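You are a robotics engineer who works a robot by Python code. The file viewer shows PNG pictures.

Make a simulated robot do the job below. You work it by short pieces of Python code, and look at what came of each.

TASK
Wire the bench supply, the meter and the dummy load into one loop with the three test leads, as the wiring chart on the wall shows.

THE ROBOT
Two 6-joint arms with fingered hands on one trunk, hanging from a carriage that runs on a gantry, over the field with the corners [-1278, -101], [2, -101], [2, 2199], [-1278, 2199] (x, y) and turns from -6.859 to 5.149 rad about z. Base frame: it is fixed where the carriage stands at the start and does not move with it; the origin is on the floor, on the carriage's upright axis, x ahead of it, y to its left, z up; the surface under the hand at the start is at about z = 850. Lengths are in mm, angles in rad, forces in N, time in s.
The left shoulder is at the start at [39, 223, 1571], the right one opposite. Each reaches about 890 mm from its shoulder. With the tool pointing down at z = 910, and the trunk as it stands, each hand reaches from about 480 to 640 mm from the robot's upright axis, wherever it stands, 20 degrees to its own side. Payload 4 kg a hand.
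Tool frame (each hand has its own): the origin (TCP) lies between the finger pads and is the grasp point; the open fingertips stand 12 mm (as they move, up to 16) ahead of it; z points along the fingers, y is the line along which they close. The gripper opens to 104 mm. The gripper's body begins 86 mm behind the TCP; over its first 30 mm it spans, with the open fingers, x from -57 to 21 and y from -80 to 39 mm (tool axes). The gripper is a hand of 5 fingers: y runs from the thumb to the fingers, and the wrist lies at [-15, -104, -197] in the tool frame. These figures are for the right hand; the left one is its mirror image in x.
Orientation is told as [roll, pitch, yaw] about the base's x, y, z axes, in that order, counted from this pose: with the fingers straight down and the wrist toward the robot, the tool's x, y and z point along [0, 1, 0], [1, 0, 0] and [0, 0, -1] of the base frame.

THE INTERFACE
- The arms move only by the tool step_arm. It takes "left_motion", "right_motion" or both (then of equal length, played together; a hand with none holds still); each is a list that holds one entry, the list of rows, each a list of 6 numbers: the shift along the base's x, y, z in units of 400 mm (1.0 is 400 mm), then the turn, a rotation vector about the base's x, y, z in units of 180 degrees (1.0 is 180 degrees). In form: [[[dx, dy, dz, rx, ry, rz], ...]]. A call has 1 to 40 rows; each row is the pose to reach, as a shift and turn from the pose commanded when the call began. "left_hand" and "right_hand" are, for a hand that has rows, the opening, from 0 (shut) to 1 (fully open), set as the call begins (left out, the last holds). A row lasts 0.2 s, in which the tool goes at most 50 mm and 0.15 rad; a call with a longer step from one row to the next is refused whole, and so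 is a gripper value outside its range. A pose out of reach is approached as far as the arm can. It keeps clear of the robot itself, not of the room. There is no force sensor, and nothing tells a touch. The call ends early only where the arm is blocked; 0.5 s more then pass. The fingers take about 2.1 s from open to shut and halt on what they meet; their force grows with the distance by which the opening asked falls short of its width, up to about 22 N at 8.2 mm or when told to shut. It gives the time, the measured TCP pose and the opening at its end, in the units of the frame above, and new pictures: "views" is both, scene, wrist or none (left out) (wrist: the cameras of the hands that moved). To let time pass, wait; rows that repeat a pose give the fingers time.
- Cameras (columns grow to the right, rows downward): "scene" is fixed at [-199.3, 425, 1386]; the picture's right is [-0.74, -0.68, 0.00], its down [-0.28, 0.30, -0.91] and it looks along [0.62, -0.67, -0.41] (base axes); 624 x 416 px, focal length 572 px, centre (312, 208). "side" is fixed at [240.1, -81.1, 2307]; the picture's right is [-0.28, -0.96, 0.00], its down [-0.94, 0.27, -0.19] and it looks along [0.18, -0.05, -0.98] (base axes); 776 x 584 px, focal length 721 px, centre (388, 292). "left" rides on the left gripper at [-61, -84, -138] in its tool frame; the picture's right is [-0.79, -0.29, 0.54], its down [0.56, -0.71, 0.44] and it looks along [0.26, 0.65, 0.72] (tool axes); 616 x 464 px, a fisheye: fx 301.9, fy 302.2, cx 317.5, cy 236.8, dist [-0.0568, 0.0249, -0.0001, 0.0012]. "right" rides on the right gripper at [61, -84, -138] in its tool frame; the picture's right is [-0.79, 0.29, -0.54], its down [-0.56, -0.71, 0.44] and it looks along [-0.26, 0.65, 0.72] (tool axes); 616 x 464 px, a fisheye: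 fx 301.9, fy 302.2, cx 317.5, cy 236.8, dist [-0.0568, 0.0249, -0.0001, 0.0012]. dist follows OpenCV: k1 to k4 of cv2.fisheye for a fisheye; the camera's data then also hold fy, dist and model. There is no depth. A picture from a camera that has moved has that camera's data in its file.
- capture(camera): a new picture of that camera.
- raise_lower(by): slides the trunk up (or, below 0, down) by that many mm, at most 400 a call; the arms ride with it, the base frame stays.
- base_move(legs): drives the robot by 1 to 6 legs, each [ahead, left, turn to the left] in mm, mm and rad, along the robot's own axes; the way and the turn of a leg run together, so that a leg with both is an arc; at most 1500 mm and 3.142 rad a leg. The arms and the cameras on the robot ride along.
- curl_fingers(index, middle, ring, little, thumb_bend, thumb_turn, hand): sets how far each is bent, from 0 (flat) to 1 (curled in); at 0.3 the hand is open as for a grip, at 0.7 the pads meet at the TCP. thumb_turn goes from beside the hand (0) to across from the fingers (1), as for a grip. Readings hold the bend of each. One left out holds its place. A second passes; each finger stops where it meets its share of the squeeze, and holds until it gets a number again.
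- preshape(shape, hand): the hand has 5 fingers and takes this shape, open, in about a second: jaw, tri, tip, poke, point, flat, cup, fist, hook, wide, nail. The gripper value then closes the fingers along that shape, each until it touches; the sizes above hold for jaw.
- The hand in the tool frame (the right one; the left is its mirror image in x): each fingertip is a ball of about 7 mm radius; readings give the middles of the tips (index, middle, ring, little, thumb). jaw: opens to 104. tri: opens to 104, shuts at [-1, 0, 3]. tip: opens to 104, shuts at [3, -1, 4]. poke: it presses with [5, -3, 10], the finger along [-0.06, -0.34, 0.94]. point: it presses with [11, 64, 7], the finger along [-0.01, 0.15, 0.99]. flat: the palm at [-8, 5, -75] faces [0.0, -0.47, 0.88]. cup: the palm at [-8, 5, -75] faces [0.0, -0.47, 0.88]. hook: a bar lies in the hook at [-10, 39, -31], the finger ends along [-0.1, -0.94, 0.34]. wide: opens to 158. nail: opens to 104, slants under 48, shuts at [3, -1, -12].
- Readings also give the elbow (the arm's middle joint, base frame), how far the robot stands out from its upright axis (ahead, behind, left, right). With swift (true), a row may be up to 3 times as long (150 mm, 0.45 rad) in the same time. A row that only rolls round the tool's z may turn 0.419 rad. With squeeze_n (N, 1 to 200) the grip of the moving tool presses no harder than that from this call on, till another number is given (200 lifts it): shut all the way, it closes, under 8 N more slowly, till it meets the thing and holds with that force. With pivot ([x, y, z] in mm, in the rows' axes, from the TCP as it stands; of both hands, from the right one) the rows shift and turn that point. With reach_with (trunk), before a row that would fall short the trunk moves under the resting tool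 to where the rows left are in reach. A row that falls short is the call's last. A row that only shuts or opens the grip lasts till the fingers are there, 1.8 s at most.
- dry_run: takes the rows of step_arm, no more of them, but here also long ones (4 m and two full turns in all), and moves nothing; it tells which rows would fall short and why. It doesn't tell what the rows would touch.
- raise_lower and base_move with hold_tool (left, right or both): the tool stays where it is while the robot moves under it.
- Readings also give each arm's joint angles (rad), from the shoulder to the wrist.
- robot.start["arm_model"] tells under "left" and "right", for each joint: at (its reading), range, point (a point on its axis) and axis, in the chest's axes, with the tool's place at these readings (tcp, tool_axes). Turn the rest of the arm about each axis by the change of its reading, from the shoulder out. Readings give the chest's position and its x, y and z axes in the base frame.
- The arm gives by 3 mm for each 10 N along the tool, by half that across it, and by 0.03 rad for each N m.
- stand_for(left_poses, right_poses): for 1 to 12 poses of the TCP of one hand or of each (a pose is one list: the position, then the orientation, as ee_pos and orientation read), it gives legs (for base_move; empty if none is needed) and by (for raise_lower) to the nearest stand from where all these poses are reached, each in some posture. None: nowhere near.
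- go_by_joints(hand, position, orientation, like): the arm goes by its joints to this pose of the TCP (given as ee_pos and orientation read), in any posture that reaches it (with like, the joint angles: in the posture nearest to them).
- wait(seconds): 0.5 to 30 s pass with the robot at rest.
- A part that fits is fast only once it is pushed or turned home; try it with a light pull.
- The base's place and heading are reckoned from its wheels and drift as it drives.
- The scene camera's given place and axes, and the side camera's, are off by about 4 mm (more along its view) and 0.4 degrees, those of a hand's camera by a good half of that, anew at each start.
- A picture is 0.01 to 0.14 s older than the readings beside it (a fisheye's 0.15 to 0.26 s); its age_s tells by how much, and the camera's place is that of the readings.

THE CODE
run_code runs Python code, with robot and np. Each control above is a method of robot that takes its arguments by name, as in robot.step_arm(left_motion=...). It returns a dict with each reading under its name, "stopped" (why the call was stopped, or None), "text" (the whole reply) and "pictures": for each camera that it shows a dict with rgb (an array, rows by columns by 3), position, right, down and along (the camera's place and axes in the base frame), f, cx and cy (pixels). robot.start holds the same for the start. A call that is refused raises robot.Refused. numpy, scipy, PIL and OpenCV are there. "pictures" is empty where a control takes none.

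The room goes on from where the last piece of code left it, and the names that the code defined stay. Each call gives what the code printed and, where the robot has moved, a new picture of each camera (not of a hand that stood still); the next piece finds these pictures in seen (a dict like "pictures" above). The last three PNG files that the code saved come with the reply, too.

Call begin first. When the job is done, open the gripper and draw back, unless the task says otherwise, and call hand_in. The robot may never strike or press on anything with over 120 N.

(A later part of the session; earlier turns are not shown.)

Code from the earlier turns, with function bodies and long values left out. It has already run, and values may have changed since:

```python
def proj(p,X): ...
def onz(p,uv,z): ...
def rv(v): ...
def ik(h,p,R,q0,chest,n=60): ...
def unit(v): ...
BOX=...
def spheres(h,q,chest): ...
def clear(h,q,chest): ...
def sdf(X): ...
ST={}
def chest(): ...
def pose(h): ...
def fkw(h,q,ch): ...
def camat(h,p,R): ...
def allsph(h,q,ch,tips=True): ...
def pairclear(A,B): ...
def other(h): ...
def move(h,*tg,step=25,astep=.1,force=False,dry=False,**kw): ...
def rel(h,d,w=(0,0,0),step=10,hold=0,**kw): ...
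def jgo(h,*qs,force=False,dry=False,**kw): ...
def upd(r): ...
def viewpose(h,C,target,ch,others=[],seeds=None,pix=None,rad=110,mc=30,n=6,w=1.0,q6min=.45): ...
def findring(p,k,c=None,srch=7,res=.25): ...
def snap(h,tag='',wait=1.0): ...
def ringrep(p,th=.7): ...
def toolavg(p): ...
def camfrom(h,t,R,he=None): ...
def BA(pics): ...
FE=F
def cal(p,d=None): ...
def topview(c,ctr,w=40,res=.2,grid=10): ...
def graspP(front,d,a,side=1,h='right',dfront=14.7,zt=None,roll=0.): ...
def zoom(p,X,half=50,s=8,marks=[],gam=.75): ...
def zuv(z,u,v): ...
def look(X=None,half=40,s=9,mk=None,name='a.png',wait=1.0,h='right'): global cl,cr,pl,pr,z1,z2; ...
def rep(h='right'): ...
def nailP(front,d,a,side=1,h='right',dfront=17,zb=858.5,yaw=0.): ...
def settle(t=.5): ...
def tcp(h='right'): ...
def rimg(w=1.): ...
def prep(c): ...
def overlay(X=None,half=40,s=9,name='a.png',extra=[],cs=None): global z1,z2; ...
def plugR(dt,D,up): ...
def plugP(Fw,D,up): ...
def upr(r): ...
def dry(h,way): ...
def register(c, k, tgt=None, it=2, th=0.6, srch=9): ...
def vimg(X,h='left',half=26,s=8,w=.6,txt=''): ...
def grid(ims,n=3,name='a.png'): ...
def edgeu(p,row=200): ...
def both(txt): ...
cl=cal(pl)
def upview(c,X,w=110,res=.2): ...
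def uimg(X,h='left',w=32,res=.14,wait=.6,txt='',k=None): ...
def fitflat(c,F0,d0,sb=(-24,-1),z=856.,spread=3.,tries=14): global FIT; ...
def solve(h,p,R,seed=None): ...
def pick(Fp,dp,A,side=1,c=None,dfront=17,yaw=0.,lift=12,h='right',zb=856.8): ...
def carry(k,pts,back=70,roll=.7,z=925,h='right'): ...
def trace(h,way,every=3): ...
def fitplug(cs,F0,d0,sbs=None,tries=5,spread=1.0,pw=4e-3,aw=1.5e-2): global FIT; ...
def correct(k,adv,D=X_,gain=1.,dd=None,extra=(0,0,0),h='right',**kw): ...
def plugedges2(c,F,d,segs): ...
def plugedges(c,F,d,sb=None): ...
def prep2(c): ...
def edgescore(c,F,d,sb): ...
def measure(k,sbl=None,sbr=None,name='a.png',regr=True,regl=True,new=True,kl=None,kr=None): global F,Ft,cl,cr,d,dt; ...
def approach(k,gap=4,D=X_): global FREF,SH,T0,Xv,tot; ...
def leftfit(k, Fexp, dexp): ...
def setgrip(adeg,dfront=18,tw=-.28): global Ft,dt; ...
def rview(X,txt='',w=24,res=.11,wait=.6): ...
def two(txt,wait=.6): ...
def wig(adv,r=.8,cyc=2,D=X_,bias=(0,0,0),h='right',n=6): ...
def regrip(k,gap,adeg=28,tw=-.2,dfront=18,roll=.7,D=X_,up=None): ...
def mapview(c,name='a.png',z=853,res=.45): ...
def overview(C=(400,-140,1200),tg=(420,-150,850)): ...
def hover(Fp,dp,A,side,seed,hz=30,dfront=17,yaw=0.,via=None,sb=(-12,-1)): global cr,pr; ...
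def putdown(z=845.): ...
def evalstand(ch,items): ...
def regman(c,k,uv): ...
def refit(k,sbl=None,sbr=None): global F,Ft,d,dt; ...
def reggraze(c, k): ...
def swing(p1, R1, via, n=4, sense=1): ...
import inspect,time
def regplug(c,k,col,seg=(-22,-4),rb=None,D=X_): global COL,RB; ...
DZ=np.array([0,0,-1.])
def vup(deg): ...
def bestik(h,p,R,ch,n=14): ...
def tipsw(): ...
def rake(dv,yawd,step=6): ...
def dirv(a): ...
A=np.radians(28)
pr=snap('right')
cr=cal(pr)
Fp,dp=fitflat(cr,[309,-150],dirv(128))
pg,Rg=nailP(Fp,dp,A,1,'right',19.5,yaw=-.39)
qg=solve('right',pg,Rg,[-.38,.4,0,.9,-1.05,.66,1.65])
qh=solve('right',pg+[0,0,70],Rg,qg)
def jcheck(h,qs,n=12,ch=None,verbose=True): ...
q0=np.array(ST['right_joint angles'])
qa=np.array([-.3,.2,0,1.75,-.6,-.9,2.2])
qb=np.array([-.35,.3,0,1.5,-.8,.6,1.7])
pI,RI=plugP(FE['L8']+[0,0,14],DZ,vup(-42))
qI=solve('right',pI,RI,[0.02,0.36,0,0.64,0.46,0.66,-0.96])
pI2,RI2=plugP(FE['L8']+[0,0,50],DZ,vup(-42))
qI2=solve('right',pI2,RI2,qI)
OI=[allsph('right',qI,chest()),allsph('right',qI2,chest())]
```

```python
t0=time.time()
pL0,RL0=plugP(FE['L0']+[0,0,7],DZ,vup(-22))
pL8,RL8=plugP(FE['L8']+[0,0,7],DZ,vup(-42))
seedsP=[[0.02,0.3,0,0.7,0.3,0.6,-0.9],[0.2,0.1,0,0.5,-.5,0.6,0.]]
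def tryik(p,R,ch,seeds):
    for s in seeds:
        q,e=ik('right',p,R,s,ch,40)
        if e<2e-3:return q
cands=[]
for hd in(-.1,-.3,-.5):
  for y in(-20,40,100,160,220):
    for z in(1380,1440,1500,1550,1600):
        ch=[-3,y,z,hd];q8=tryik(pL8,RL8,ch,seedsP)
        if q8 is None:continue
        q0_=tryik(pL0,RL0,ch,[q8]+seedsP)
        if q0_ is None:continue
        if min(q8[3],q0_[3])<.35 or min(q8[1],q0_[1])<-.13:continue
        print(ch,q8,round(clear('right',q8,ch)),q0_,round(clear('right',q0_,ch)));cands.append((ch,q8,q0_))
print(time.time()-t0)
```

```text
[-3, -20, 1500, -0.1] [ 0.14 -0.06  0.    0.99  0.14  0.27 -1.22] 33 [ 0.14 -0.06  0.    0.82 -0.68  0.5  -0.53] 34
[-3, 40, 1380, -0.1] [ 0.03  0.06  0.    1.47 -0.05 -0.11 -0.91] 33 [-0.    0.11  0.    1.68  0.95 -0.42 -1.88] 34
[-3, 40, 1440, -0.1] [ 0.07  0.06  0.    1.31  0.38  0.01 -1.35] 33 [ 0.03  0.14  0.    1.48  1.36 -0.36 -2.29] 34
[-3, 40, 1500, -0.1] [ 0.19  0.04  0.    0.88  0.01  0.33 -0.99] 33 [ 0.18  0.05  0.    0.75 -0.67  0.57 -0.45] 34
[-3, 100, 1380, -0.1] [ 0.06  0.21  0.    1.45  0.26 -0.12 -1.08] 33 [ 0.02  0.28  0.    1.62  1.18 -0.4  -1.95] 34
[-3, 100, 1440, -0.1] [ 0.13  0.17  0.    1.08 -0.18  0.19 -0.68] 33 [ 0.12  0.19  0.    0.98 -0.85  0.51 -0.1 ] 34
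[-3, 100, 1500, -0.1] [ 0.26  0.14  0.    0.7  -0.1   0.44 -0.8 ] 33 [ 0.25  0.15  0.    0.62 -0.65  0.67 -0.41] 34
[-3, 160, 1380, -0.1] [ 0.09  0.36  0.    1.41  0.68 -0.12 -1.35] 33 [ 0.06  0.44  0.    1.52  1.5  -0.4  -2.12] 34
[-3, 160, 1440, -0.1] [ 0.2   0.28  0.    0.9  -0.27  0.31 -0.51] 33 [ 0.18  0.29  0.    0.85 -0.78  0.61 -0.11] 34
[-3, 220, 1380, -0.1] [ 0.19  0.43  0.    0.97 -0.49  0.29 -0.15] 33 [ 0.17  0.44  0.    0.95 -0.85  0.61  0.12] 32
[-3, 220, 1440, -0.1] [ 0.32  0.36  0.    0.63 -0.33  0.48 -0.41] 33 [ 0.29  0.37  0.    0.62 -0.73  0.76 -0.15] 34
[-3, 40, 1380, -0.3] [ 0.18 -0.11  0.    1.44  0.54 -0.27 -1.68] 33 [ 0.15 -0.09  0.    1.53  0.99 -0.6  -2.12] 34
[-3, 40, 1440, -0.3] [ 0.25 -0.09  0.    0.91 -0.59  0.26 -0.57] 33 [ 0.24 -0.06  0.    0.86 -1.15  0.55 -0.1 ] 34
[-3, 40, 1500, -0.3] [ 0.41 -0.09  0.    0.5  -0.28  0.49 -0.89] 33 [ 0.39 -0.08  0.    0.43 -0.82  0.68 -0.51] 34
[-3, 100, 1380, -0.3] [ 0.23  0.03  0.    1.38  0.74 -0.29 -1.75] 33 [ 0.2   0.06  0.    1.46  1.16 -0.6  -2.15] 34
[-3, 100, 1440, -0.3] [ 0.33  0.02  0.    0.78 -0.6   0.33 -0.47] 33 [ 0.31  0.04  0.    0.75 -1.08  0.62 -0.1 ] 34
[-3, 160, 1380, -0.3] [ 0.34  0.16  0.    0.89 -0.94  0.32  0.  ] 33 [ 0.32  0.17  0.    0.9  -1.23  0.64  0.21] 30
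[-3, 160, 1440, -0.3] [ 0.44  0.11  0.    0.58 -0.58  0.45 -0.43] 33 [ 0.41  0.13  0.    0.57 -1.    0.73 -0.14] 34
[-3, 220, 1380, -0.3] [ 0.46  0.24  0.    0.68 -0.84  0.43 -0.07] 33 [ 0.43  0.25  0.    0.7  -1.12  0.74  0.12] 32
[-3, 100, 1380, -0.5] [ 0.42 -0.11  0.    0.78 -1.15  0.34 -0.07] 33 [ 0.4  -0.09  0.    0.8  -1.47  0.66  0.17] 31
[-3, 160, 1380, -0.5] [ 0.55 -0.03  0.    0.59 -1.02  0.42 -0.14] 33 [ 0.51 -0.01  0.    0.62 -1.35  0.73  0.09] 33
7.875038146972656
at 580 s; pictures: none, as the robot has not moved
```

```python
t0=time.time()
for ch,s8 in[([-3,60,1480,-.3],[.38,-.05,0,.55,-.4,.45,-.7]),([-3,120,1430,-.35],[.38,0,0,.7,-.6,.4,-.4]),([-3,150,1390,-.5],[.55,-.03,0,.6,-1,.42,-.14]),([-3,10,1520,-.1],[.2,0,0,.8,0,.4,-1.])]:
    q8=tryik(pL8,RL8,ch,[s8]);q0_=tryik(pL0,RL0,ch,[s8])
    if q8 is None or q0_ is None: print(ch,'none');continue
    O=[allsph('right',q8,ch),allsph('right',q0_,ch)];print(ch,q8,q0_)
    for C in[(530,-60,930),(620,-120,1020)]:
        VL=viewpose('left',np.array(C),FE['L4']+[0,0,10],ch,O,mc=25,n=6,rad=130)
        for cst,q in VL[:2]:
            p,R=fkw('left',q,ch);c=camat('left',p,R);v=c['position']-FE['L8'];print('   ',C,'%.1f'%cst,q,c['position'],'dist %.0f az %.0f el %.0f'%(np.linalg.norm(v),np.degrees(np.arctan2(v[1],v[0])),np.degrees(np.arcsin(unit(v)[2]))),proj(c,FE['L8']))
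print(time.time()-t0)
```

```text
[-3, 60, 1480, -0.3] [ 0.36 -0.06  0.    0.63 -0.38  0.41 -0.76] [ 0.35 -0.04  0.    0.57 -0.92  0.65 -0.36]
    (530, -60, 930) 0.6 [ 0.53 -0.15  0.    0.61  1.75 -1.43  2.35] [514.48 -50.72 941.14] dist 302 az 97 el 8 [526.11 180.4 ]
    (530, -60, 930) 7.3 [ 0.46 -0.14  0.    0.99  1.57 -0.58 -2.28] [ 519.24  -33.22 1000.55] dist 332 az 95 el 18 [530.43 109.06]
    (620, -120, 1020) 3.0 [ 0.87 -0.15  0.    0.32  1.7  -1.39  2.33] [ 605.86  -74.78 1032.8 ] dist 310 az 78 el 26 [481.52  60.78]
    (620, -120, 1020) 5.8 [ 0.87 -0.15  0.    0.41  1.68 -0.8  -2.85] [ 585.92  -65.1  1037.28] dist 317 az 82 el 26 [517.84  83.28]
[-3, 120, 1430, -0.35] [ 0.39  0.02  0.    0.7  -0.7   0.37 -0.39] [ 0.37  0.04  0.    0.69 -1.13  0.66 -0.07]
    (530, -60, 930) 1.5 [ 0.4  -0.15  0.    0.95  2.16 -1.07  2.69] [514.9  -33.31 944.45] dist 320 az 96 el 8 [528.29  76.86]
    (530, -60, 930) 5.5 [ 0.35 -0.15  0.    1.17  1.95 -0.8  -2.85] [496.91 -22.01 972.45] dist 338 az 99 el 13 [560.03 143.6 ]
    (620, -120, 1020) 5.7 [ 0.79 -0.15  0.    0.6   1.6  -1.62  2.2 ] [ 618.29  -54.6  1035.3 ] dist 331 az 77 el 24 [494.4   60.32]
    (620, -120, 1020) 6.6 [ 0.98 -0.15  0.    0.33  1.76 -0.88 -2.85] [ 594.29  -53.29 1031.97] dist 327 az 81 el 24 [535.65 108.59]
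[-3, 150, 1390, -0.5] [ 0.54 -0.04  0.    0.58 -0.97  0.42 -0.21] [ 0.51 -0.02  0.    0.6  -1.33  0.72  0.04]
    (530, -60, 930) 0.3 [ 0.33 -0.15  0.    1.04  2.11 -1.19  2.06] [514.52 -58.18 930.11] dist 294 az 97 el 6 [487.45  46.62]
    (530, -60, 930) 2.5 [ 0.32 -0.15  0.    1.37  1.76 -0.62 -2.85] [509.48 -44.91 966.85] dist 313 az 97 el 12 [527.96 105.89]
    (620, -120, 1020) 0.4 [ 1.   -0.15  0.    0.44  1.57 -0.78 -2.85] [ 609.82 -105.18 1025.19] dist 280 az 76 el 27 [501.14  79.86]
    (620, -120, 1020) 0.5 [ 1.   -0.15  0.    0.44  1.57 -0.78 -2.85] [ 609.82 -105.18 1025.18] dist 280 az 76 el 27 [501.13  79.85]
[-3, 10, 1520, -0.1] [ 0.22 -0.01  0.    0.78  0.06  0.4  -1.08] [ 0.22 -0.01  0.    0.65 -0.6   0.6  -0.58]
    (530, -60, 930) 4.4 [ 0.63 -0.15  0.    0.29  2.24 -1.11  2.52] [500.87 -19.2  961.71] dist 338 az 98 el 11 [474.7  41.2]
    (530, -60, 930) 4.4 [ 0.63 -0.15  0.    0.29  2.24 -1.11  2.52] [500.89 -19.17 961.68] dist 338 az 98 el 11 [474.48  41.12]
    (620, -120, 1020) 18.1 [ 0.81 -0.15  0.    0.31  1.76 -1.46  2.42] [ 580.9    -8.07 1039.02] dist 369 az 85 el 22 [493.76  61.48]
    (620, -120, 1020) 18.1 [ 0.81 -0.15  0.    0.3   1.75 -1.49  2.34] [ 582.32   -7.6  1039.79] dist 370 az 84 el 22 [487.25  57.97]
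27.988661289215088
at 580 s; pictures: none, as the robot has not moved
```

```python
BOX.append(((500,-168,850),(564,38,896)))
pb,Rb=nailP([361,-129],dirv(168),A,1,'right',19.5,yaw=-.39)
items=[('y2',pg,Rg),('y2+70',pg+[0,0,70],Rg),('b2',pb,Rb),('b2+70',pb+[0,0,70],Rb),('L8',pL8,RL8),('L8+50',pL8+[0,0,50],RL8),('L0',pL0,RL0),('L0+50',pL0+[0,0,50],RL0)]
for ch in[[-3,90,1320,-.3],[-3,90,1270,-.3],[-3,130,1290,-.4]]:
    print(ch)
    for nm,p,R in items:
        s=''
        for q in bestik('right',p,R,ch,7):
            L=spheres('right',q,ch);c=sdf(L[:,:3])-L[:,3]
            s+=' | %s c%d(%d)'%(q,c[:15].min(),c[:15].argmin())
        print('  ',nm,s)
print({k:v for k,v in ST.items() if 'out' in k or 'stand' in k or 'trunk' in k or 'lift' in k})
```

```text
[-3, 90, 1320, -0.3]
   y2  | [-0.06  0.08  0.    1.98  0.8  -1.55 -0.33] c47(11)
   y2+70  | [-0.02  0.11  0.    2.16  0.83 -1.7  -0.16] c47(11)
   b2  | [ 0.34 -0.09  0.    1.49  0.73 -1.93 -0.83] c48(14)
   b2+70 
   L8  | [ 0.21 -0.01  0.    1.55  0.44 -0.41 -1.48] c33(14) | [ 0.23  0.16  0.    1.24 -1.76  0.24  0.86] c21(10)
   L8+50  | [ 0.23 -0.02  0.    1.67  0.34 -0.54 -1.37] c33(14) | [ 0.24  0.25  0.    1.43 -2.25  0.35  1.45] c-9(10)
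   L0  | [ 0.18  0.01  0.    1.66  0.91 -0.69 -1.9 ] c46(11) | [ 0.21  0.12  0.    1.26 -1.64  0.57  0.64] c27(10)
   L0+50  | [ 0.2  -0.    0.    1.78  0.78 -0.78 -1.75] c45(11) | [ 0.22  0.16  0.    1.41 -1.83  0.61  0.93] c23(10)
[-3, 90, 1270, -0.3]
   y2  | [-0.04  0.1   0.    2.11  0.82 -1.66 -0.21] c47(11)
   y2+70  | [ 0.04  0.14  0.    2.27  0.88 -1.8  -0.03] c47(11)
   b2 
   b2+70 
   L8  | [ 0.23 -0.02  0.    1.67  0.34 -0.54 -1.37] c33(14) | [ 0.24  0.25  0.    1.43 -2.25  0.35  1.45] c-9(10)
   L8+50  | [ 0.27 -0.02  0.    1.78  0.27 -0.68 -1.29] c33(14) | [ 0.28  0.3   0.    1.58 -2.46  0.5   1.75] c-18(10)
   L0  | [ 0.2  -0.    0.    1.78  0.78 -0.78 -1.75] c45(11) | [ 0.22  0.16  0.    1.41 -1.83  0.61  0.93] c23(10)
   L0+50  | [ 0.24 -0.02  0.    1.88  0.68 -0.89 -1.62] c45(11) | [ 0.26  0.21  0.    1.54 -1.99  0.67  1.19] c10(10)
[-3, 130, 1290, -0.4]
   y2  | [ 0.07  0.08  0.    1.93  0.84 -1.68 -0.34] c47(11)
   y2+70  | [ 0.13  0.11  0.    2.09  0.9  -1.82 -0.17] c47(11)
   b2 
   b2+70 
   L8  | [ 0.34 -0.03  0.    1.5   0.55 -0.52 -1.59] c33(14) | [ 0.35  0.13  0.    1.17 -1.83  0.36  0.89] c18(10)
   L8+50  | [ 0.36 -0.04  0.    1.61  0.44 -0.64 -1.47] c33(14) | [ 0.37  0.19  0.    1.33 -2.15  0.45  1.29] c-2(10)
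   L0  | [ 0.31 -0.01  0.    1.59  0.93 -0.8  -1.92] c46(11) | [ 0.34  0.1   0.    1.19 -1.71  0.67  0.7 ] c27(10)
   L0+50  | [ 0.33 -0.02  0.    1.7   0.82 -0.89 -1.78] c45(11) | [ 0.36  0.13  0.    1.33 -1.86  0.72  0.94] c23(10)
{'trunk travel left (down, up)': [-723.0, 77.0], 'stands out': [525.0, 94.0, 288.0, 373.0], 'left hand out of reach, approached as far as the arm can': "row 9 (row 9: the arm would meet the robot's body; short by 19.0 mm and 0.07 rad)", "left joints allow a turn about the tool's z of": [0.524, -0.175], "right joints allow a turn about the tool's z of": [0.175, -5.76]}
at 580 s; pictures: none, as the robot has not moved
```

```python
for ch in[[-3,85,1300,-.3],[-3,110,1300,-.42]]:
    q8=tryik(pL8,RL8,ch,[[.22,0,0,1.6,.4,-.46,-1.44]]);q0_=tryik(pL0,RL0,ch,[q8]);qy=tryik(pg,Rg,ch,[[-.05,.09,0,2.05,.8,-1.6,-.3]])
    O=[allsph('right',q,ch) for q in(q8,q0_,qy)];print(ch,q8,q0_,qy)
    for C in[(535,-100,930),(620,-150,1000)]:
        VL=viewpose('left',np.array(C),FE['L4']+[0,0,10],ch,O,mc=25,n=8,rad=120)
        for cst,q in VL[:3]:
            p,R=fkw('left',q,ch);c=camat('left',p,R);v=c['position']-FE['L8'];print('   ',C,'%.1f'%cst,q,c['position'],'tcp',p,'dist %.0f az %.0f el %.0f'%(np.linalg.norm(v),np.degrees(np.arctan2(v[1],v[0])),np.degrees(np.arcsin(unit(v)[2]))),proj(c,FE['L8']))
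```

```text
[-3, 85, 1300, -0.3] [ 0.21 -0.03  0.    1.61  0.38 -0.47 -1.43] [ 0.18 -0.01  0.    1.71  0.84 -0.73 -1.83] [-0.06  0.07  0.    2.04  0.79 -1.6  -0.29]
    (535, -100, 930) 15.5 [ 0.64 -0.15  0.    1.08 -2.53  0.77  1.79] [ 545.14  -46.61 1026.75] tcp [ 687.08 -129.99  978.89] dist 327 az 91 el 23 [478.45  56.98]
    (535, -100, 930) 17.9 [ 0.16 -0.15  0.    1.6   1.59 -1.69  2.05] [514.62  15.87 945.5 ] tcp [399.93 -99.44 999.7 ] dist 369 az 95 el 7 [514.52  83.93]
    (535, -100, 930) 22.7 [ 0.29 -0.15  0.    1.28 -1.55  1.17  0.08] [511.45  30.88 946.58] tcp [ 544.67 -116.62 1027.39] dist 384 az 96 el 7 [473.37 187.43]
    (620, -150, 1000) 9.4 [ 1.07 -0.15  0.    0.49  1.61 -1.86  2.44] [ 666.35  -84.35 1030.58] tcp [ 544.45 -180.48 1103.3 ] dist 317 az 66 el 24 [509.52  75.51]
    (620, -150, 1000) 11.9 [ 1.18 -0.15  0.    0.35  1.59 -1.15 -2.43] [ 631.64  -59.13 1030.74] tcp [ 682.23 -217.64 1072.02] dist 328 az 74 el 24 [543.25 164.52]
    (620, -150, 1000) 15.3 [ 0.87 -0.15  0.    0.66 -2.13  0.81  1.2 ] [ 593.67  -49.15 1037.37] tcp [ 706.52 -174.37 1006.14] dist 332 az 81 el 25 [465.49  82.06]
[-3, 110, 1300, -0.42] [ 0.32 -0.09  0.    1.49  0.53 -0.51 -1.64] [ 0.3  -0.08  0.    1.57  0.9  -0.8  -1.96] [ 0.07 -0.02  0.    1.91  0.75 -1.7  -0.4 ]
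    (535, -100, 930) 8.1 [ 0.22 -0.15  0.    1.67  1.75 -0.87 -2.85] [506.56 -28.04 945.41] tcp [ 562.61 -137.03 1065.28] dist 326 az 97 el 8 [545.76 119.6 ]
    (535, -100, 930) 9.0 [ 0.18 -0.15  0.    1.67  1.7  -1.36  2.7 ] [515.13 -20.56 945.8 ] tcp [ 454.62 -141.72 1050.91] dist 333 az 96 el 8 [538.93 115.42]
    (535, -100, 930) 9.1 [ 0.56 -0.15  0.    1.21 -2.71  0.68  1.8 ] [ 524.83  -74.08 1010.24] tcp [ 672.18 -156.32  980.05] dist 297 az 95 el 22 [448.79  44.85]
    (620, -150, 1000) 1.9 [ 0.94 -0.15  0.    0.74  1.55 -1.81  2.7 ] [ 638.27 -119.76 1015.41] tcp [ 514.52 -219.1  1080.25] dist 272 az 69 el 25 [550.11 123.55]
    (620, -150, 1000) 1.9 [ 1.17 -0.15  0.    0.33  1.62 -1.1  -2.69] [ 622.63 -113.91 1010.56] tcp [ 655.12 -273.39 1064.4 ] dist 270 az 72 el 24 [536.5  142.65]
    (620, -150, 1000) 4.0 [ 1.   -0.15  0.    0.41 -2.26  0.63  1.19] [ 594.99 -105.34 1024.5 ] tcp [ 709.   -225.37  979.97] dist 277 az 79 el 27 [435.65  54.93]
at 580 s; pictures: none, as the robot has not moved
```

```python
chN=[-3,120,1300,-.40]
q8=tryik(pL8,RL8,chN,[[.3,0,0,1.5,.5,-.5,-1.6]]);q0_=tryik(pL0,RL0,chN,[q8]);qy=tryik(pg,Rg,chN,[[-.05,.09,0,2.05,.8,-1.6,-.3]]);qyh=tryik(pg+[0,0,70],Rg,chN,[qy])
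q8h=tryik(pL8+[0,0,45],RL8,chN,[q8]);q0h=tryik(pL0+[0,0,45],RL0,chN,[q0_])
print(q8,q0_,qy,qyh)
O=[allsph('right',q,chN) for q in(q8,q0_,qy,qyh,q8h,q0h)]
VL=viewpose('left',np.array((525,-50,975)),FE['L4']+[0,0,10],chN,O,mc=28,rad=100,seeds=[[.22,-.15,0,1.67,1.75,-.87,-2.8],[.3,-.15,0,1.5,1.6,-.7,-2.5]])
for cst,q in VL:
    p,R=fkw('left',q,chN);c=camat('left',p,R);v=c['position']-FE['L8'];print('%.1f'%cst,q,c['position'],'tcp',p,'dist %.0f az %.0f el %.0f'%(np.linalg.norm(v),np.degrees(np.arctan2(v[1],v[0])),np.degrees(np.arcsin(unit(v)[2]))),proj(c,FE['L8']),proj(c,FE['L0']))
qL=VL[0][1]
print('left',jcheck('left',[ST['left_joint angles'],qL],verbose=False))
def sweep(ch0,ch1,ql,qr,n=8):
    for k in np.linspace(0,1,n+1):
        ch=np.array(ch0)+(np.array(ch1)-np.array(ch0))*k;Ll=allsph('left',ql,ch);Lr=allsph('right',qr,ch)
        print('  ',ch,round((sdf(Ll[:,:3])-Ll[:,3]).min()),round((sdf(Lr[:,:3])-Lr[:,3]).min()),round(pairclear(Ll,Lr)))
sweep(chest(),[-3,120,1549,-.4],qL,qyh);sweep([-3,120,1549,-.4],chN,qL,qyh,3)
```

```text
[ 0.32 -0.05  0.    1.49  0.55 -0.5  -1.61] [ 0.29 -0.03  0.    1.58  0.93 -0.79 -1.95] [ 0.06  0.04  0.    1.92  0.8  -1.67 -0.37] [ 0.11  0.06  0.    2.08  0.85 -1.82 -0.2 ]
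4.6 [ 0.22 -0.15  0.    1.73  1.63 -1.01 -2.85] [511.92   4.99 954.24] tcp [ 544.48 -119.36 1067.67] dist 359 az 96 el 9 [526.72 132.48] [542.22 134.31]
4.7 [ 0.23 -0.15  0.    1.74  1.6  -1.05 -2.83] [511.91   6.75 959.1 ] tcp [ 537.5  -121.46 1069.99] dist 362 az 96 el 10 [530.16 143.61] [546.23 144.53]
left 117.61011906403925
   [  -2.7   97.8 1549.9    0.3] 175 199 143
   [  -2.74  100.58 1549.79    0.21] 162 199 143
   [  -2.78  103.35 1549.68    0.12] 154 202 143
   [  -2.81  106.12 1549.56    0.04] 150 184 143
   [  -2.85  108.9  1549.45   -0.05] 151 152 143
   [  -2.89  111.67 1549.34   -0.14] 156 122 143
   [  -2.92  114.45 1549.22   -0.23] 166 94 143
   [  -2.96  117.22 1549.11   -0.31] 180 69 143
   [  -3.   120.  1549.    -0.4] 198 48 143
   [  -3.   120.  1549.    -0.4] 198 48 143
   [  -3.   120.  1466.    -0.4] 122 48 143
   [  -3.   120.  1383.    -0.4] 51 48 143
   [  -3.   120.  1300.    -0.4] 27 48 143
at 580 s; pictures: none, as the robot has not moved
```

```python
qR=np.array([.11,.06,0,2.08,.85,-1.75,-.2])
q0=np.array(ST['right_joint angles']);qm=np.array([-.05,.05,0,1.85,0,-1.6,1.8])
print(jcheck('right',[q0,qm,qR],n=6))
jgo('right',qm,qR);settle();print(ST['right_joint angles'],chest())
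```

```text
[-0.18 -0.06  0.    1.51 -0.42 -1.9   2.85] [ 312.63 -160.13  933.05] 71 18 127
   [-0.13 -0.02  0.    1.62 -0.28 -1.8   2.5 ] [ 377.58 -122.87  948.18] 86 18 122
   [-0.09  0.01  0.    1.74 -0.14 -1.7   2.15] [437.41 -82.99 983.64] 94 18 135
   [-0.05  0.05  0.    1.85  0.   -1.6   1.8 ] [ 487.09  -44.39 1036.02] 77 18 153
   [-0.05  0.05  0.    1.85  0.   -1.6   1.8 ] [ 487.09  -44.39 1036.02] 77 18 153
   [ 0.    0.05  0.    1.93  0.28 -1.65  1.13] [ 470.08   22.63 1074.37] 99 17 88
   [ 0.06  0.06  0.    2.    0.57 -1.7   0.47] [ 449.63   68.06 1121.13] 138 17 52
   [ 0.11  0.06  0.    2.08  0.85 -1.75 -0.2 ] [ 435.89   99.89 1168.45] 200 17 53
47.461524606647345
  path right: n 36 err 0.0000 margin 0.14 clear 121 arms 47 dq 0.10 [ 0.11  0.06  0.    2.08  0.85 -1.75 -0.2 ]
[0.11, 0.056, 0.0, 2.079, 0.848, -1.747, -0.202] [-2.7, 97.8, 1549.9, 0.297]
at 588 s; pictures: scene, right, side
```

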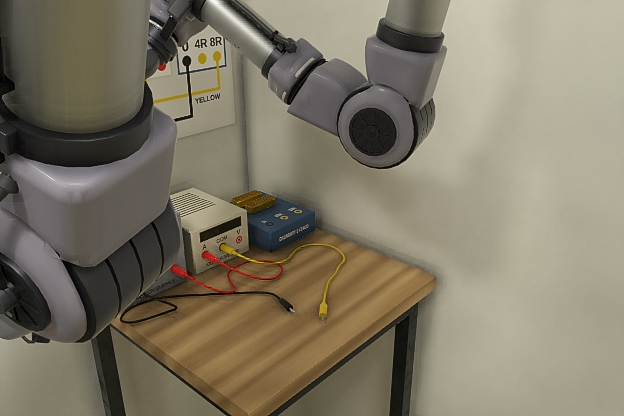

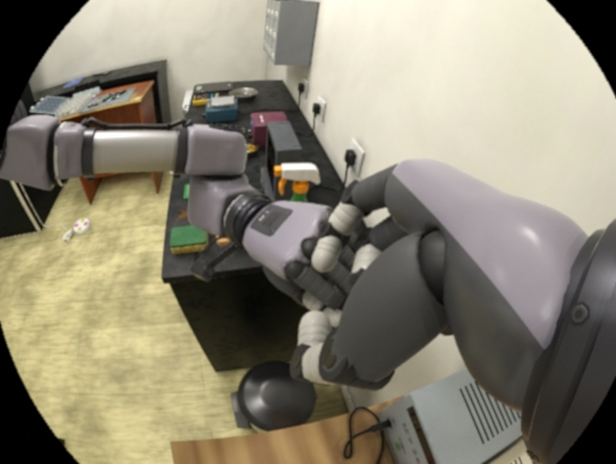

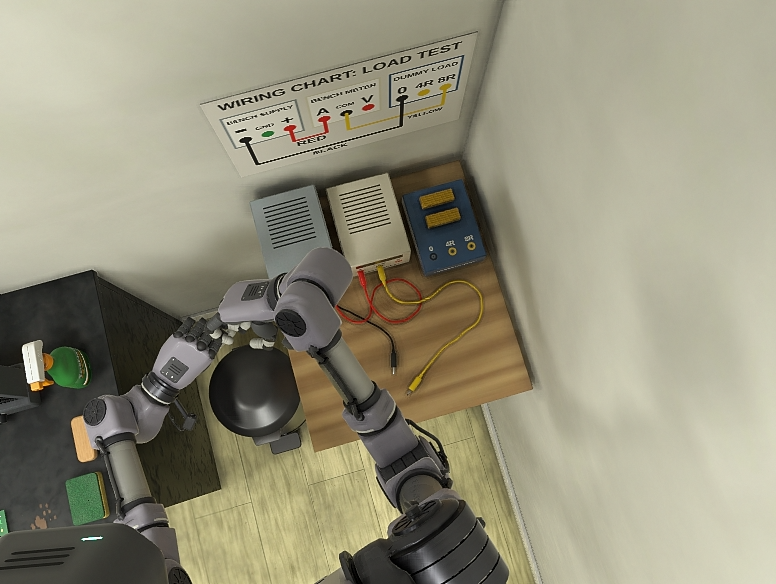

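```python
qL=np.array([.3,-.13,0,1.75,1.6,-1.03,-2.8])
ql0=np.array(ST['left_joint angles']);qm=ql0+[0,.15,0,.3,0,.05,-.15]
w=jcheck('left',[ql0,qm,qL],n=4);print(w);assert w>30
jgo('left',qm,qL);settle();print(ST['left_joint angles'],chest())
x,y,hd=ST['robot x, y, heading'];print(x,y,hd)
sweep(chest(),[-5,100,1549,-.41],ST['left_joint angles'],ST['right_joint angles'],4)
dv=rv([0,0,-hd])@np.array([-6-x,100-y,0])
upd(robot.base_move(legs=[[float(dv[0]),float(dv[1]),0.],[0.,0.,float(-.41-hd)]]));settle();print(ST['robot x, y, heading'],chest(),ST['stopped'])
```

```text
[ 0.28 -0.19  0.    1.01  1.65 -1.23 -2.31] [ 504.58  140.66 1059.77] 118 18 52
   [ 0.28 -0.12  0.    1.16  1.65 -1.2  -2.38] [ 529.68  204.62 1091.23] 108 11 77
   [ 0.28 -0.04  0.    1.31  1.65 -1.18 -2.46] [ 546.43  261.74 1133.09] 106 11 112
   [ 0.28 -0.04  0.    1.31  1.65 -1.18 -2.46] [ 546.43  261.74 1133.09] 106 11 112
   [ 0.29 -0.09  0.    1.53  1.63 -1.1  -2.63] [ 578.74  267.35 1242.41] 162 11 121
   [ 0.3  -0.13  0.    1.75  1.6  -1.03 -2.8 ] [ 582.51  275.64 1360.04] 163 18 165
52.10440756190357
  path left: n 16 err 0.0000 margin 0.03 clear 103 arms 59 dq 0.05 [ 0.3  -0.13  0.    1.75  1.6  -1.03 -2.8 ]
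[0.297, -0.12, 0.0, 1.751, 1.616, -1.025, -2.81] [-2.7, 97.8, 1549.9, 0.297]
-3.4 99.9 0.297
   [  -2.7   97.8 1549.9    0.3] 164 200 167
   [  -3.28   98.35 1549.68    0.12] 142 201 167
   [  -3.85   98.9  1549.45   -0.06] 138 141 167
   [  -4.42   99.45 1549.22   -0.23] 152 78 167
   [  -5.    100.   1549.     -0.41] 185 26 167
[-6.9, 102.1, -0.415] [-5.3, 97.9, 1549.6, -0.415] None
at 595 s; pictures: scene, right, left, side
```

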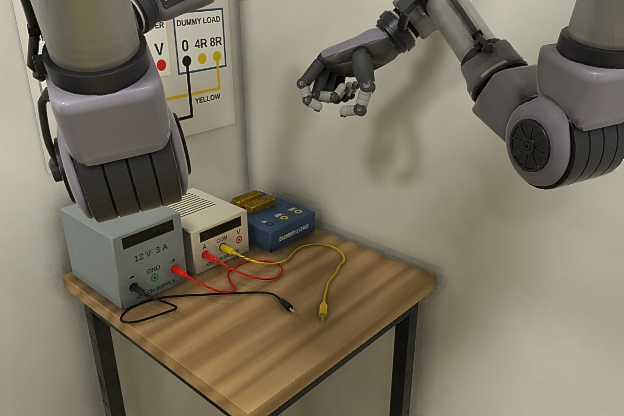

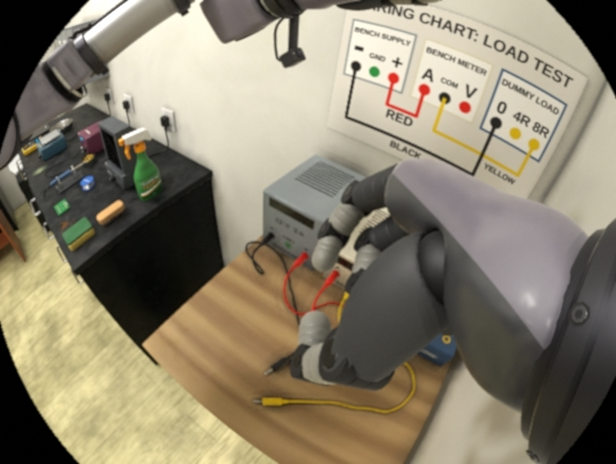

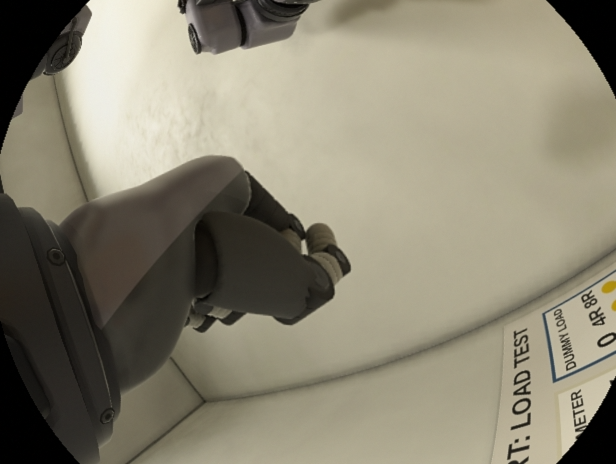

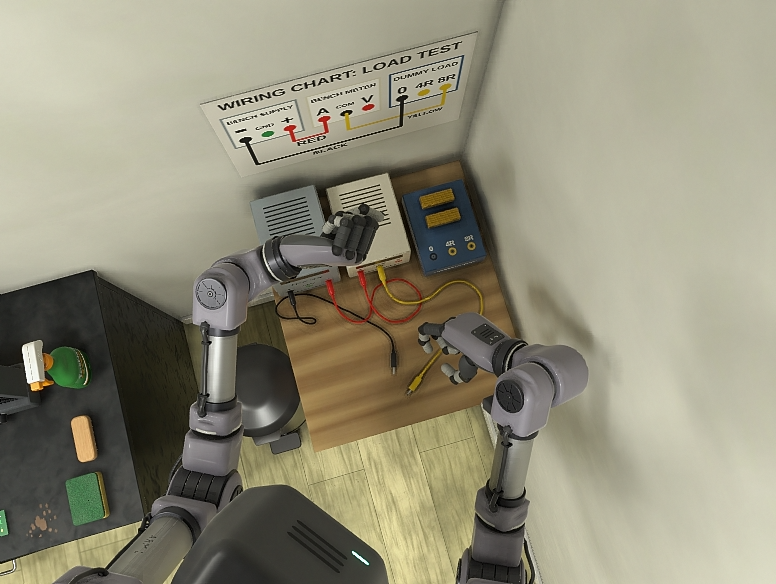

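```python
ch=chest();sweep(ch,[ch[0],ch[1],1300,ch[3]],ST['left_joint angles'],ST['right_joint angles'],3)
upd(robot.raise_lower(by=-180));settle();print(chest(),ST['stopped']);rep();print(pose('left')[0])
```

```text
[  -5.3    97.9  1549.6    -0.41] 187 23 167
   [  -5.3    97.9  1466.4    -0.41] 156 23 167
   [  -5.3    97.9  1383.2    -0.41] 75 23 167
   [  -5.3    97.9  1300.     -0.41] 8 23 167
[-4.7, 97.5, 1370.6, -0.415] None
[328.8, -186.1, 987.0] [0.489, -0.054, 0.294] w 25.9 [[8.2, 19.2, -11.6], [-9.9, -4.2, -46.7], [-0.1, -19.5, -13.5]]
[ 554.7 -148.7 1181.1]
at 599 s; pictures: scene, right, left, side
```

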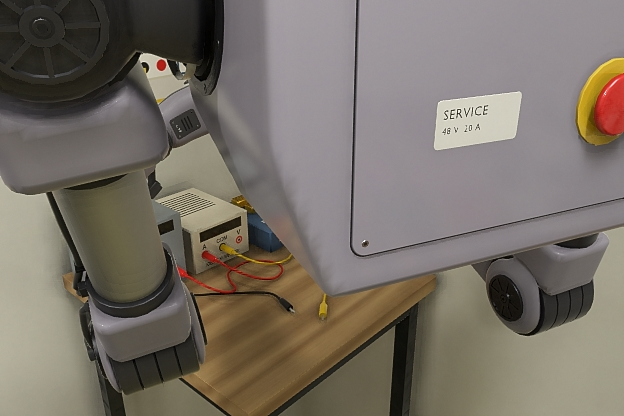

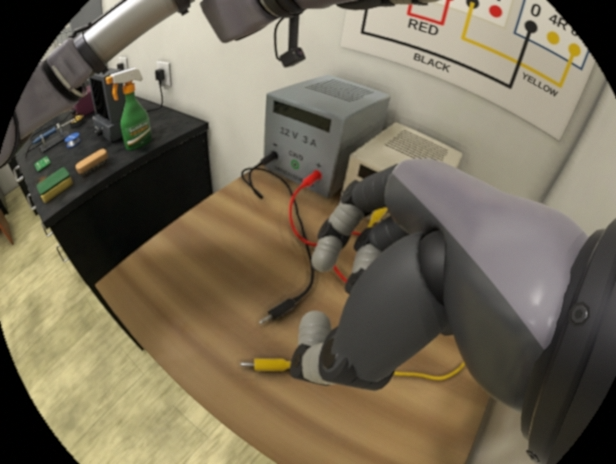

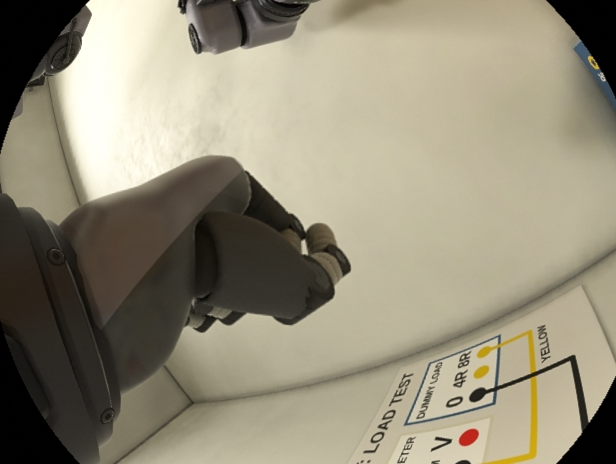

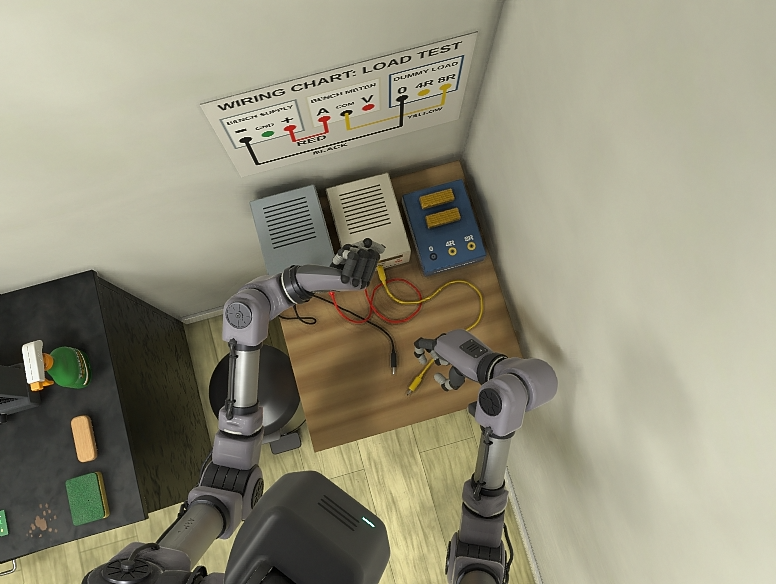

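```python
way=[(pL8+[-60,25,90],RL8),(pL8+[0,0,80],RL8)]
trace('right',way)
move('right',*way)
pr=snap('right');cr=cal(pr);print(ST['right_joint angles'])
for k in['L0','L4','L8']:
    f=findring(cr,k,srch=14);print(k,proj(cr,FE[k]),f and (f['uv'],f['score'],onz(cr,f['uv'],899.2)-FE[k]))
```

```text
0 [ 339.43 -195.12  988.67] [ 0.11  0.03  0.    2.08  0.77 -1.72 -0.28] 0.000 26 11 [ 253.04 -320.59 1152.8    55.  ]
3 [ 371.32 -222.17  993.68] [ 0.13 -0.06  0.    2.09  0.55 -1.63 -0.53] 0.000 40 11 [ 256.02 -307.41 1165.41   55.  ]
6 [ 403.22 -249.22  998.7 ] [ 0.13 -0.13  0.    2.06  0.38 -1.45 -0.79] 0.000 53 11 [ 258.89 -294.18 1163.33   55.  ]
9 [ 435.11 -276.27 1003.71] [ 0.12 -0.18  0.    2.01  0.3  -1.21 -1.03] 0.000 63 11 [ 264.18 -284.41 1147.21   55.  ]
12 [ 467.   -303.32 1008.72] [ 0.11 -0.18  0.    1.92  0.3  -0.92 -1.28] 0.000 66 11 [ 274.14 -281.24 1118.82   55.  ]
15 [ 498.89 -330.37 1013.73] [ 0.13 -0.15  0.    1.79  0.42 -0.62 -1.58] 0.000 58 14 [ 380.07 -293.53 1067.36   50.  ]
18 [ 558.89 -355.37 1003.73] [ 0.31 -0.12  0.    1.52  0.47 -0.53 -1.61] 0.000 33 14 [ 440.07 -318.53 1057.35   50.  ]
  path right: n 19 err 0.0001 margin 0.01 clear 26 arms 126 dq 0.11 [ 0.31 -0.12  0.    1.52  0.47 -0.53 -1.61]
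  off [0.91 0.57 0.87] [-0.11 -0.03  0.05]
[0.321, -0.129, 0.0, 1.51, 0.473, -0.525, -1.614]
L0 [131.72 136.68] (array([130.83, 134.17]), 0.9056942462921143, array([-1.3 ,  1.25, -0.  ]))
L4 [127.87 209.74] (array([126.59, 207.5 ]), 0.9404546022415161, array([-1.57,  1.39,  0.07]))
L8 [131.48 279.47] (array([129.96, 277.93]), 0.9406142830848694, array([-1.63,  1.46,  0.  ]))
at 604 s; pictures: scene, right, side
```

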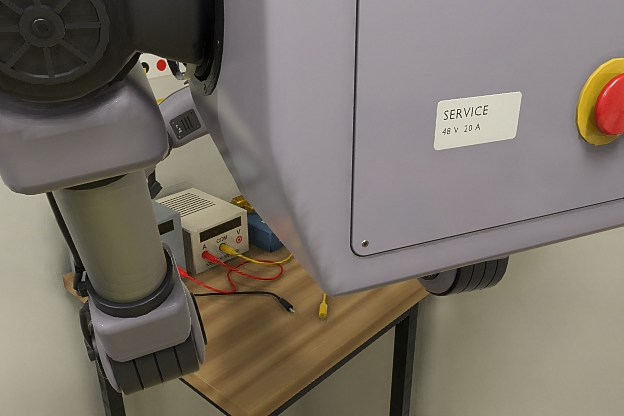

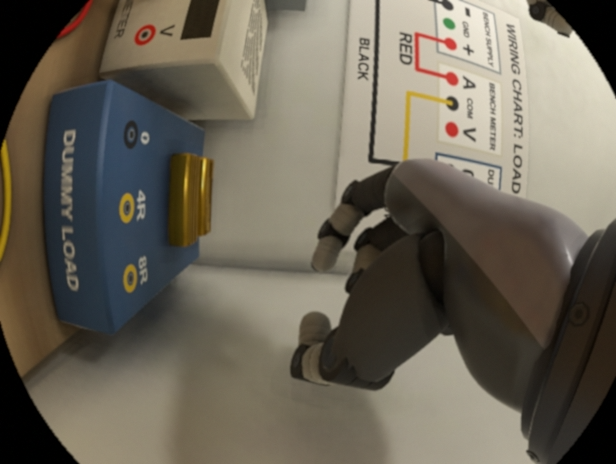

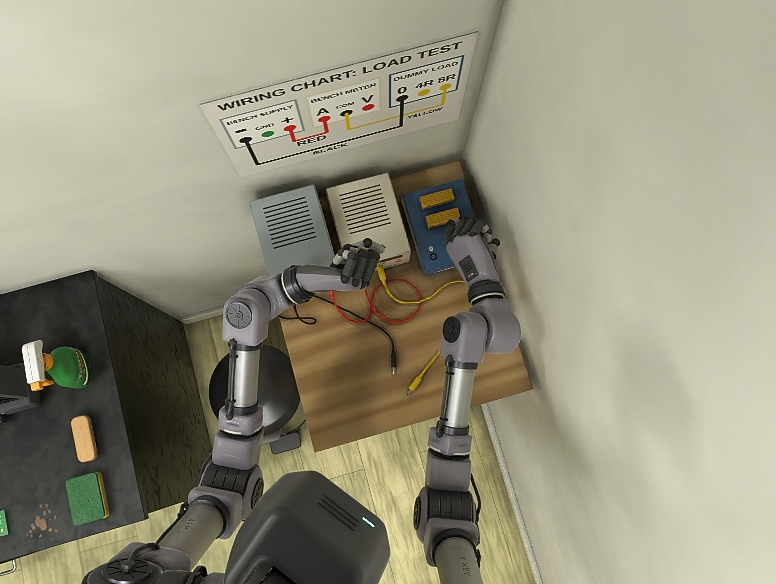

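```python
for k in FE:FE[k]=FE[k]+np.array([-1.0,1.0,0])
pL0,RL0=plugP(FE['L0']+[0,0,7],DZ,vup(-22));pL8,RL8=plugP(FE['L8']+[0,0,7],DZ,vup(-42))
res={}
for zc in(1320,1345):
    chN=chest();chN[2]=zc
    q8=tryik(pL8,RL8,chN,[[.3,0,0,1.5,.5,-.5,-1.6]]);q0_=tryik(pL0,RL0,chN,[q8]);qy=tryik(pg,Rg,chN,[[-.05,.09,0,2.05,.8,-1.6,-.3]]);qyh=tryik(pg+[0,0,50],Rg,chN,[qy])
    q8h=tryik(pL8+[0,0,45],RL8,chN,[q8]);q0h=tryik(pL0+[0,0,45],RL0,chN,[q0_])
    print(zc,q8,q0_,qy,qyh,tryik(pb,Rb,chN,[qy]))
    O=[allsph('right',q,chN) for q in(q8,q0_,qy,qyh,q8h,q0h)]
    VL=viewpose('left',np.array((525,-70,975)),FE['L4']+[0,0,10],chN,O,mc=28,rad=105,seeds=[[.22,-.15,0,1.67,1.75,-.87,-2.8],[.3,-.15,0,1.5,1.6,-1.4,2.6],[.56,-.15,0,1.21,-2.71,.68,1.8]])
    res[zc]=VL
    for cst,q in VL:
        p,R=fkw('left',q,chN);c=camat('left',p,R);v=c['position']-FE['L8'];print('  %.1f'%cst,q,c['position'],'tcp',p,'dist %.0f az %.0f el %.0f'%(np.linalg.norm(v),np.degrees(np.arctan2(v[1],v[0])),np.degrees(np.arcsin(unit(v)[2]))),proj(c,FE['L8']),proj(c,FE['L0']),round(clear('left',q,chN)))
```

```text
1320 [ 0.3  -0.11  0.    1.45  0.56 -0.46 -1.69] [ 0.28 -0.1   0.    1.54  0.92 -0.77 -2.02] [ 0.05 -0.06  0.    1.87  0.71 -1.66 -0.45] [ 0.07 -0.06  0.    2.    0.72 -1.78 -0.34] None
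  1.7 [ 0.53 -0.15  0.    1.21 -2.61  0.74  1.47] [ 520.97  -63.01 1010.76] tcp [ 655.74 -165.57  984.16] dist 306 az 95 el 21 [395.36  63.38] [432.18  80.99] 27
  3.4 [ 0.21 -0.15  0.    1.69  1.63 -0.92 -2.85] [508.6  -24.88 957.68] tcp [ 556.04 -146.5  1068.79] dist 330 az 97 el 10 [527.22 121.53] [547.28 125.49] 27
  4.8 [ 0.16 -0.14  0.    1.65  1.64 -1.39  2.61] [513.81 -20.83 947.04] tcp [ 448.2  -149.21 1039.8 ] dist 332 az 96 el 8 [527.81 127.4 ] [539.69 116.44] 25
1345 [ 0.31 -0.1   0.    1.39  0.65 -0.41 -1.78] [ 0.28 -0.08  0.    1.47  1.   -0.72 -2.11] [ 0.04 -0.05  0.    1.8   0.71 -1.6  -0.5 ] [ 0.06 -0.06  0.    1.94  0.71 -1.72 -0.4 ] [ 0.44 -0.19  0.    1.24  0.61 -1.87 -0.99]
  1.8 [ 0.51 -0.15  0.    1.15 -2.58  0.68  1.4 ] [ 520.41  -62.72 1011.9 ] tcp [ 654.6  -165.73  984.15] dist 307 az 95 el 22 [391.47  64.47] [428.56  81.82] 27
  2.6 [ 0.23 -0.15  0.    1.62  1.63 -0.92 -2.85] [510.48 -28.26 965.93] tcp [ 562.44 -152.71 1071.78] dist 328 az 97 el 12 [526.77 123.05] [548.82 126.45] 27
  5.0 [ 0.21 -0.14  0.    1.52  1.7  -1.34  2.66] [516.24 -33.89 944.8 ] tcp [ 466.6  -161.64 1047.77] dist 318 az 96 el 8 [531.86 132.04] [545.9 123. ] 23
at 604 s; pictures: none, as the robot has not moved
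```

```python
upd(robot.raise_lower(by=-27));settle();print(chest())
qL=res[1345][1][1].copy()
w=jcheck('left',[ST['left_joint angles'],qL],n=4);assert w>20
jgo('left',qL);settle();print(ST['left_joint angles'],chest())
look(X=FE['L4']+[0,0,15],half=70,s=5)
for k in['L0','L4','L8']:
    for c in(cr,cl):
        f=findring(c,k,srch=9);print(k,proj(c,FE[k]),f and (f['uv'],round(f['score'],2),f['off']))
```

```text
[-5.2, 98.4, 1343.2, -0.415]
   [ 0.3  -0.12  0.    1.75  1.62 -1.02 -2.81] [ 554.97 -146.12 1152.72] 37 15 122
   [ 0.26 -0.13  0.    1.69  1.62 -0.97 -2.83] [ 560.26 -149.54 1112.46] 20 15 112
   [ 0.23 -0.15  0.    1.62  1.63 -0.92 -2.85] [ 561.94 -151.81 1069.98] 27 11 107
Traceback (most recent call last):
  File "code120", line 3, in <module>
    w=jcheck('left',[ST['left_joint angles'],qL],n=4);assert w>20
                                                             ^^^^
AssertionError
at 606 s; pictures: scene, right, left, side
```

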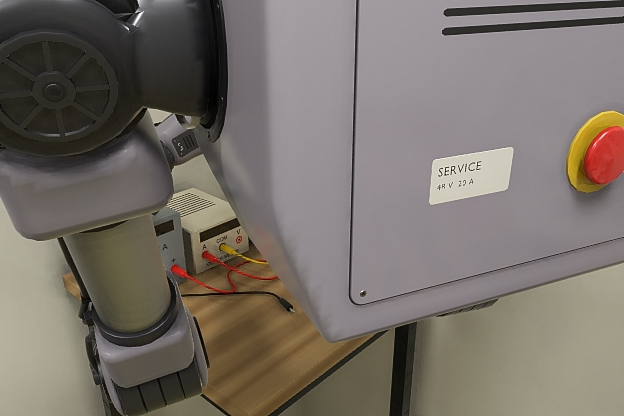

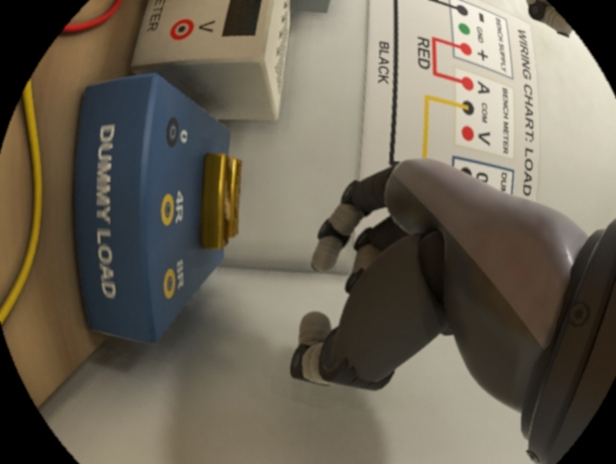

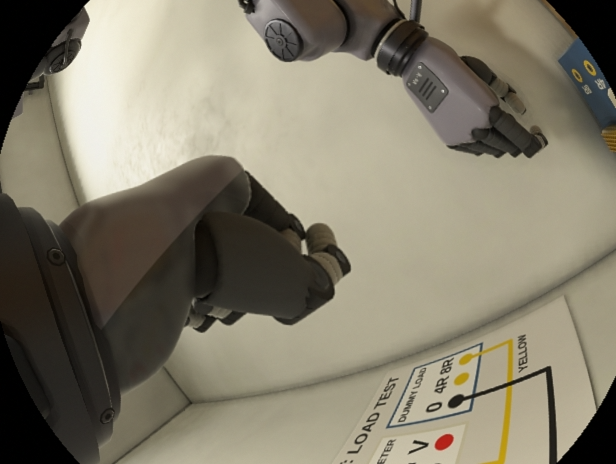

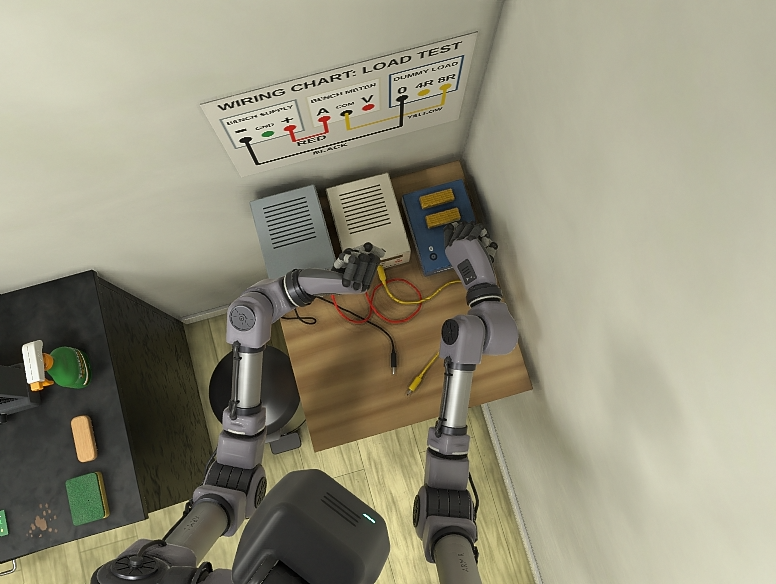

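```python
ql0=np.array(ST['left_joint angles']);qm=(ql0+qL)/2+[-.04,0,0,.04,0,0,0]
w=jcheck('left',[ql0,qm,qL],n=4);assert w>24
jgo('left',qm,qL);settle();print(ST['left_joint angles'],chest())
look(X=FE['L4']+[0,0,15],half=70,s=5)
for k in['L0','L4','L8']:
    for c in(cr,cl):
        f=findring(c,k,srch=9);print(k,proj(c,FE[k]),f and (f['uv'],round(f['score'],2),f['off']))
```

```text
[ 0.3  -0.12  0.    1.75  1.62 -1.02 -2.81] [ 554.97 -146.12 1152.72] 37 15 122
   [ 0.26 -0.13  0.    1.74  1.62 -1.   -2.82] [ 553.06 -144.49 1130.54] 28 15 114
   [ 0.22 -0.13  0.    1.73  1.62 -0.97 -2.83] [ 550.3  -142.4  1108.06] 28 15 108
   [ 0.22 -0.13  0.    1.73  1.62 -0.97 -2.83] [ 550.3  -142.4  1108.06] 28 15 108
   [ 0.23 -0.14  0.    1.68  1.62 -0.94 -2.84] [ 556.64 -147.19 1089.31] 28 15 107
   [ 0.23 -0.15  0.    1.62  1.63 -0.92 -2.85] [ 561.94 -151.81 1069.98] 27 11 107
  path left: n 4 err 0.0000 margin 0.05 clear 27 arms 107 dq 0.06 [ 0.23 -0.15  0.    1.62  1.63 -0.92 -2.85]
[0.227, -0.15, 0.0, 1.63, 1.623, -0.909, -2.855] [-5.2, 98.4, 1343.2, -0.415]
tcp [ 561.01 -354.16  977.69] [-1.08 -0.31  0.68] w 25.9 tips [[8.2, 19.2, -11.6], [-9.9, -4.2, -46.7], [-0.1, -19.5, -13.5]]
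L0 [172.12 133.35] (array([172.65, 131.7 ]), 0.79, array([-0.94, -0.47]))
L0 [544.26 127.8 ] (array([545.19, 127.04]), 0.69, array([-3.93,  0.85]))
L4 [167.34 210.9 ] (array([167.62, 209.05]), 0.93, array([-0.93, -0.34]))
L4 [532.25 125.5 ] (array([533.04, 124.89]), 0.86, array([-4.39,  0.78]))
L8 [169.62 284.67] (array([169.53, 283.09]), 0.93, array([-0.9 , -0.04]))
L8 [522.93 123.79] (array([523.75, 123.16]), 0.79, array([-5.88,  0.91]))
at 608 s; pictures: scene, left, side, a.png
```

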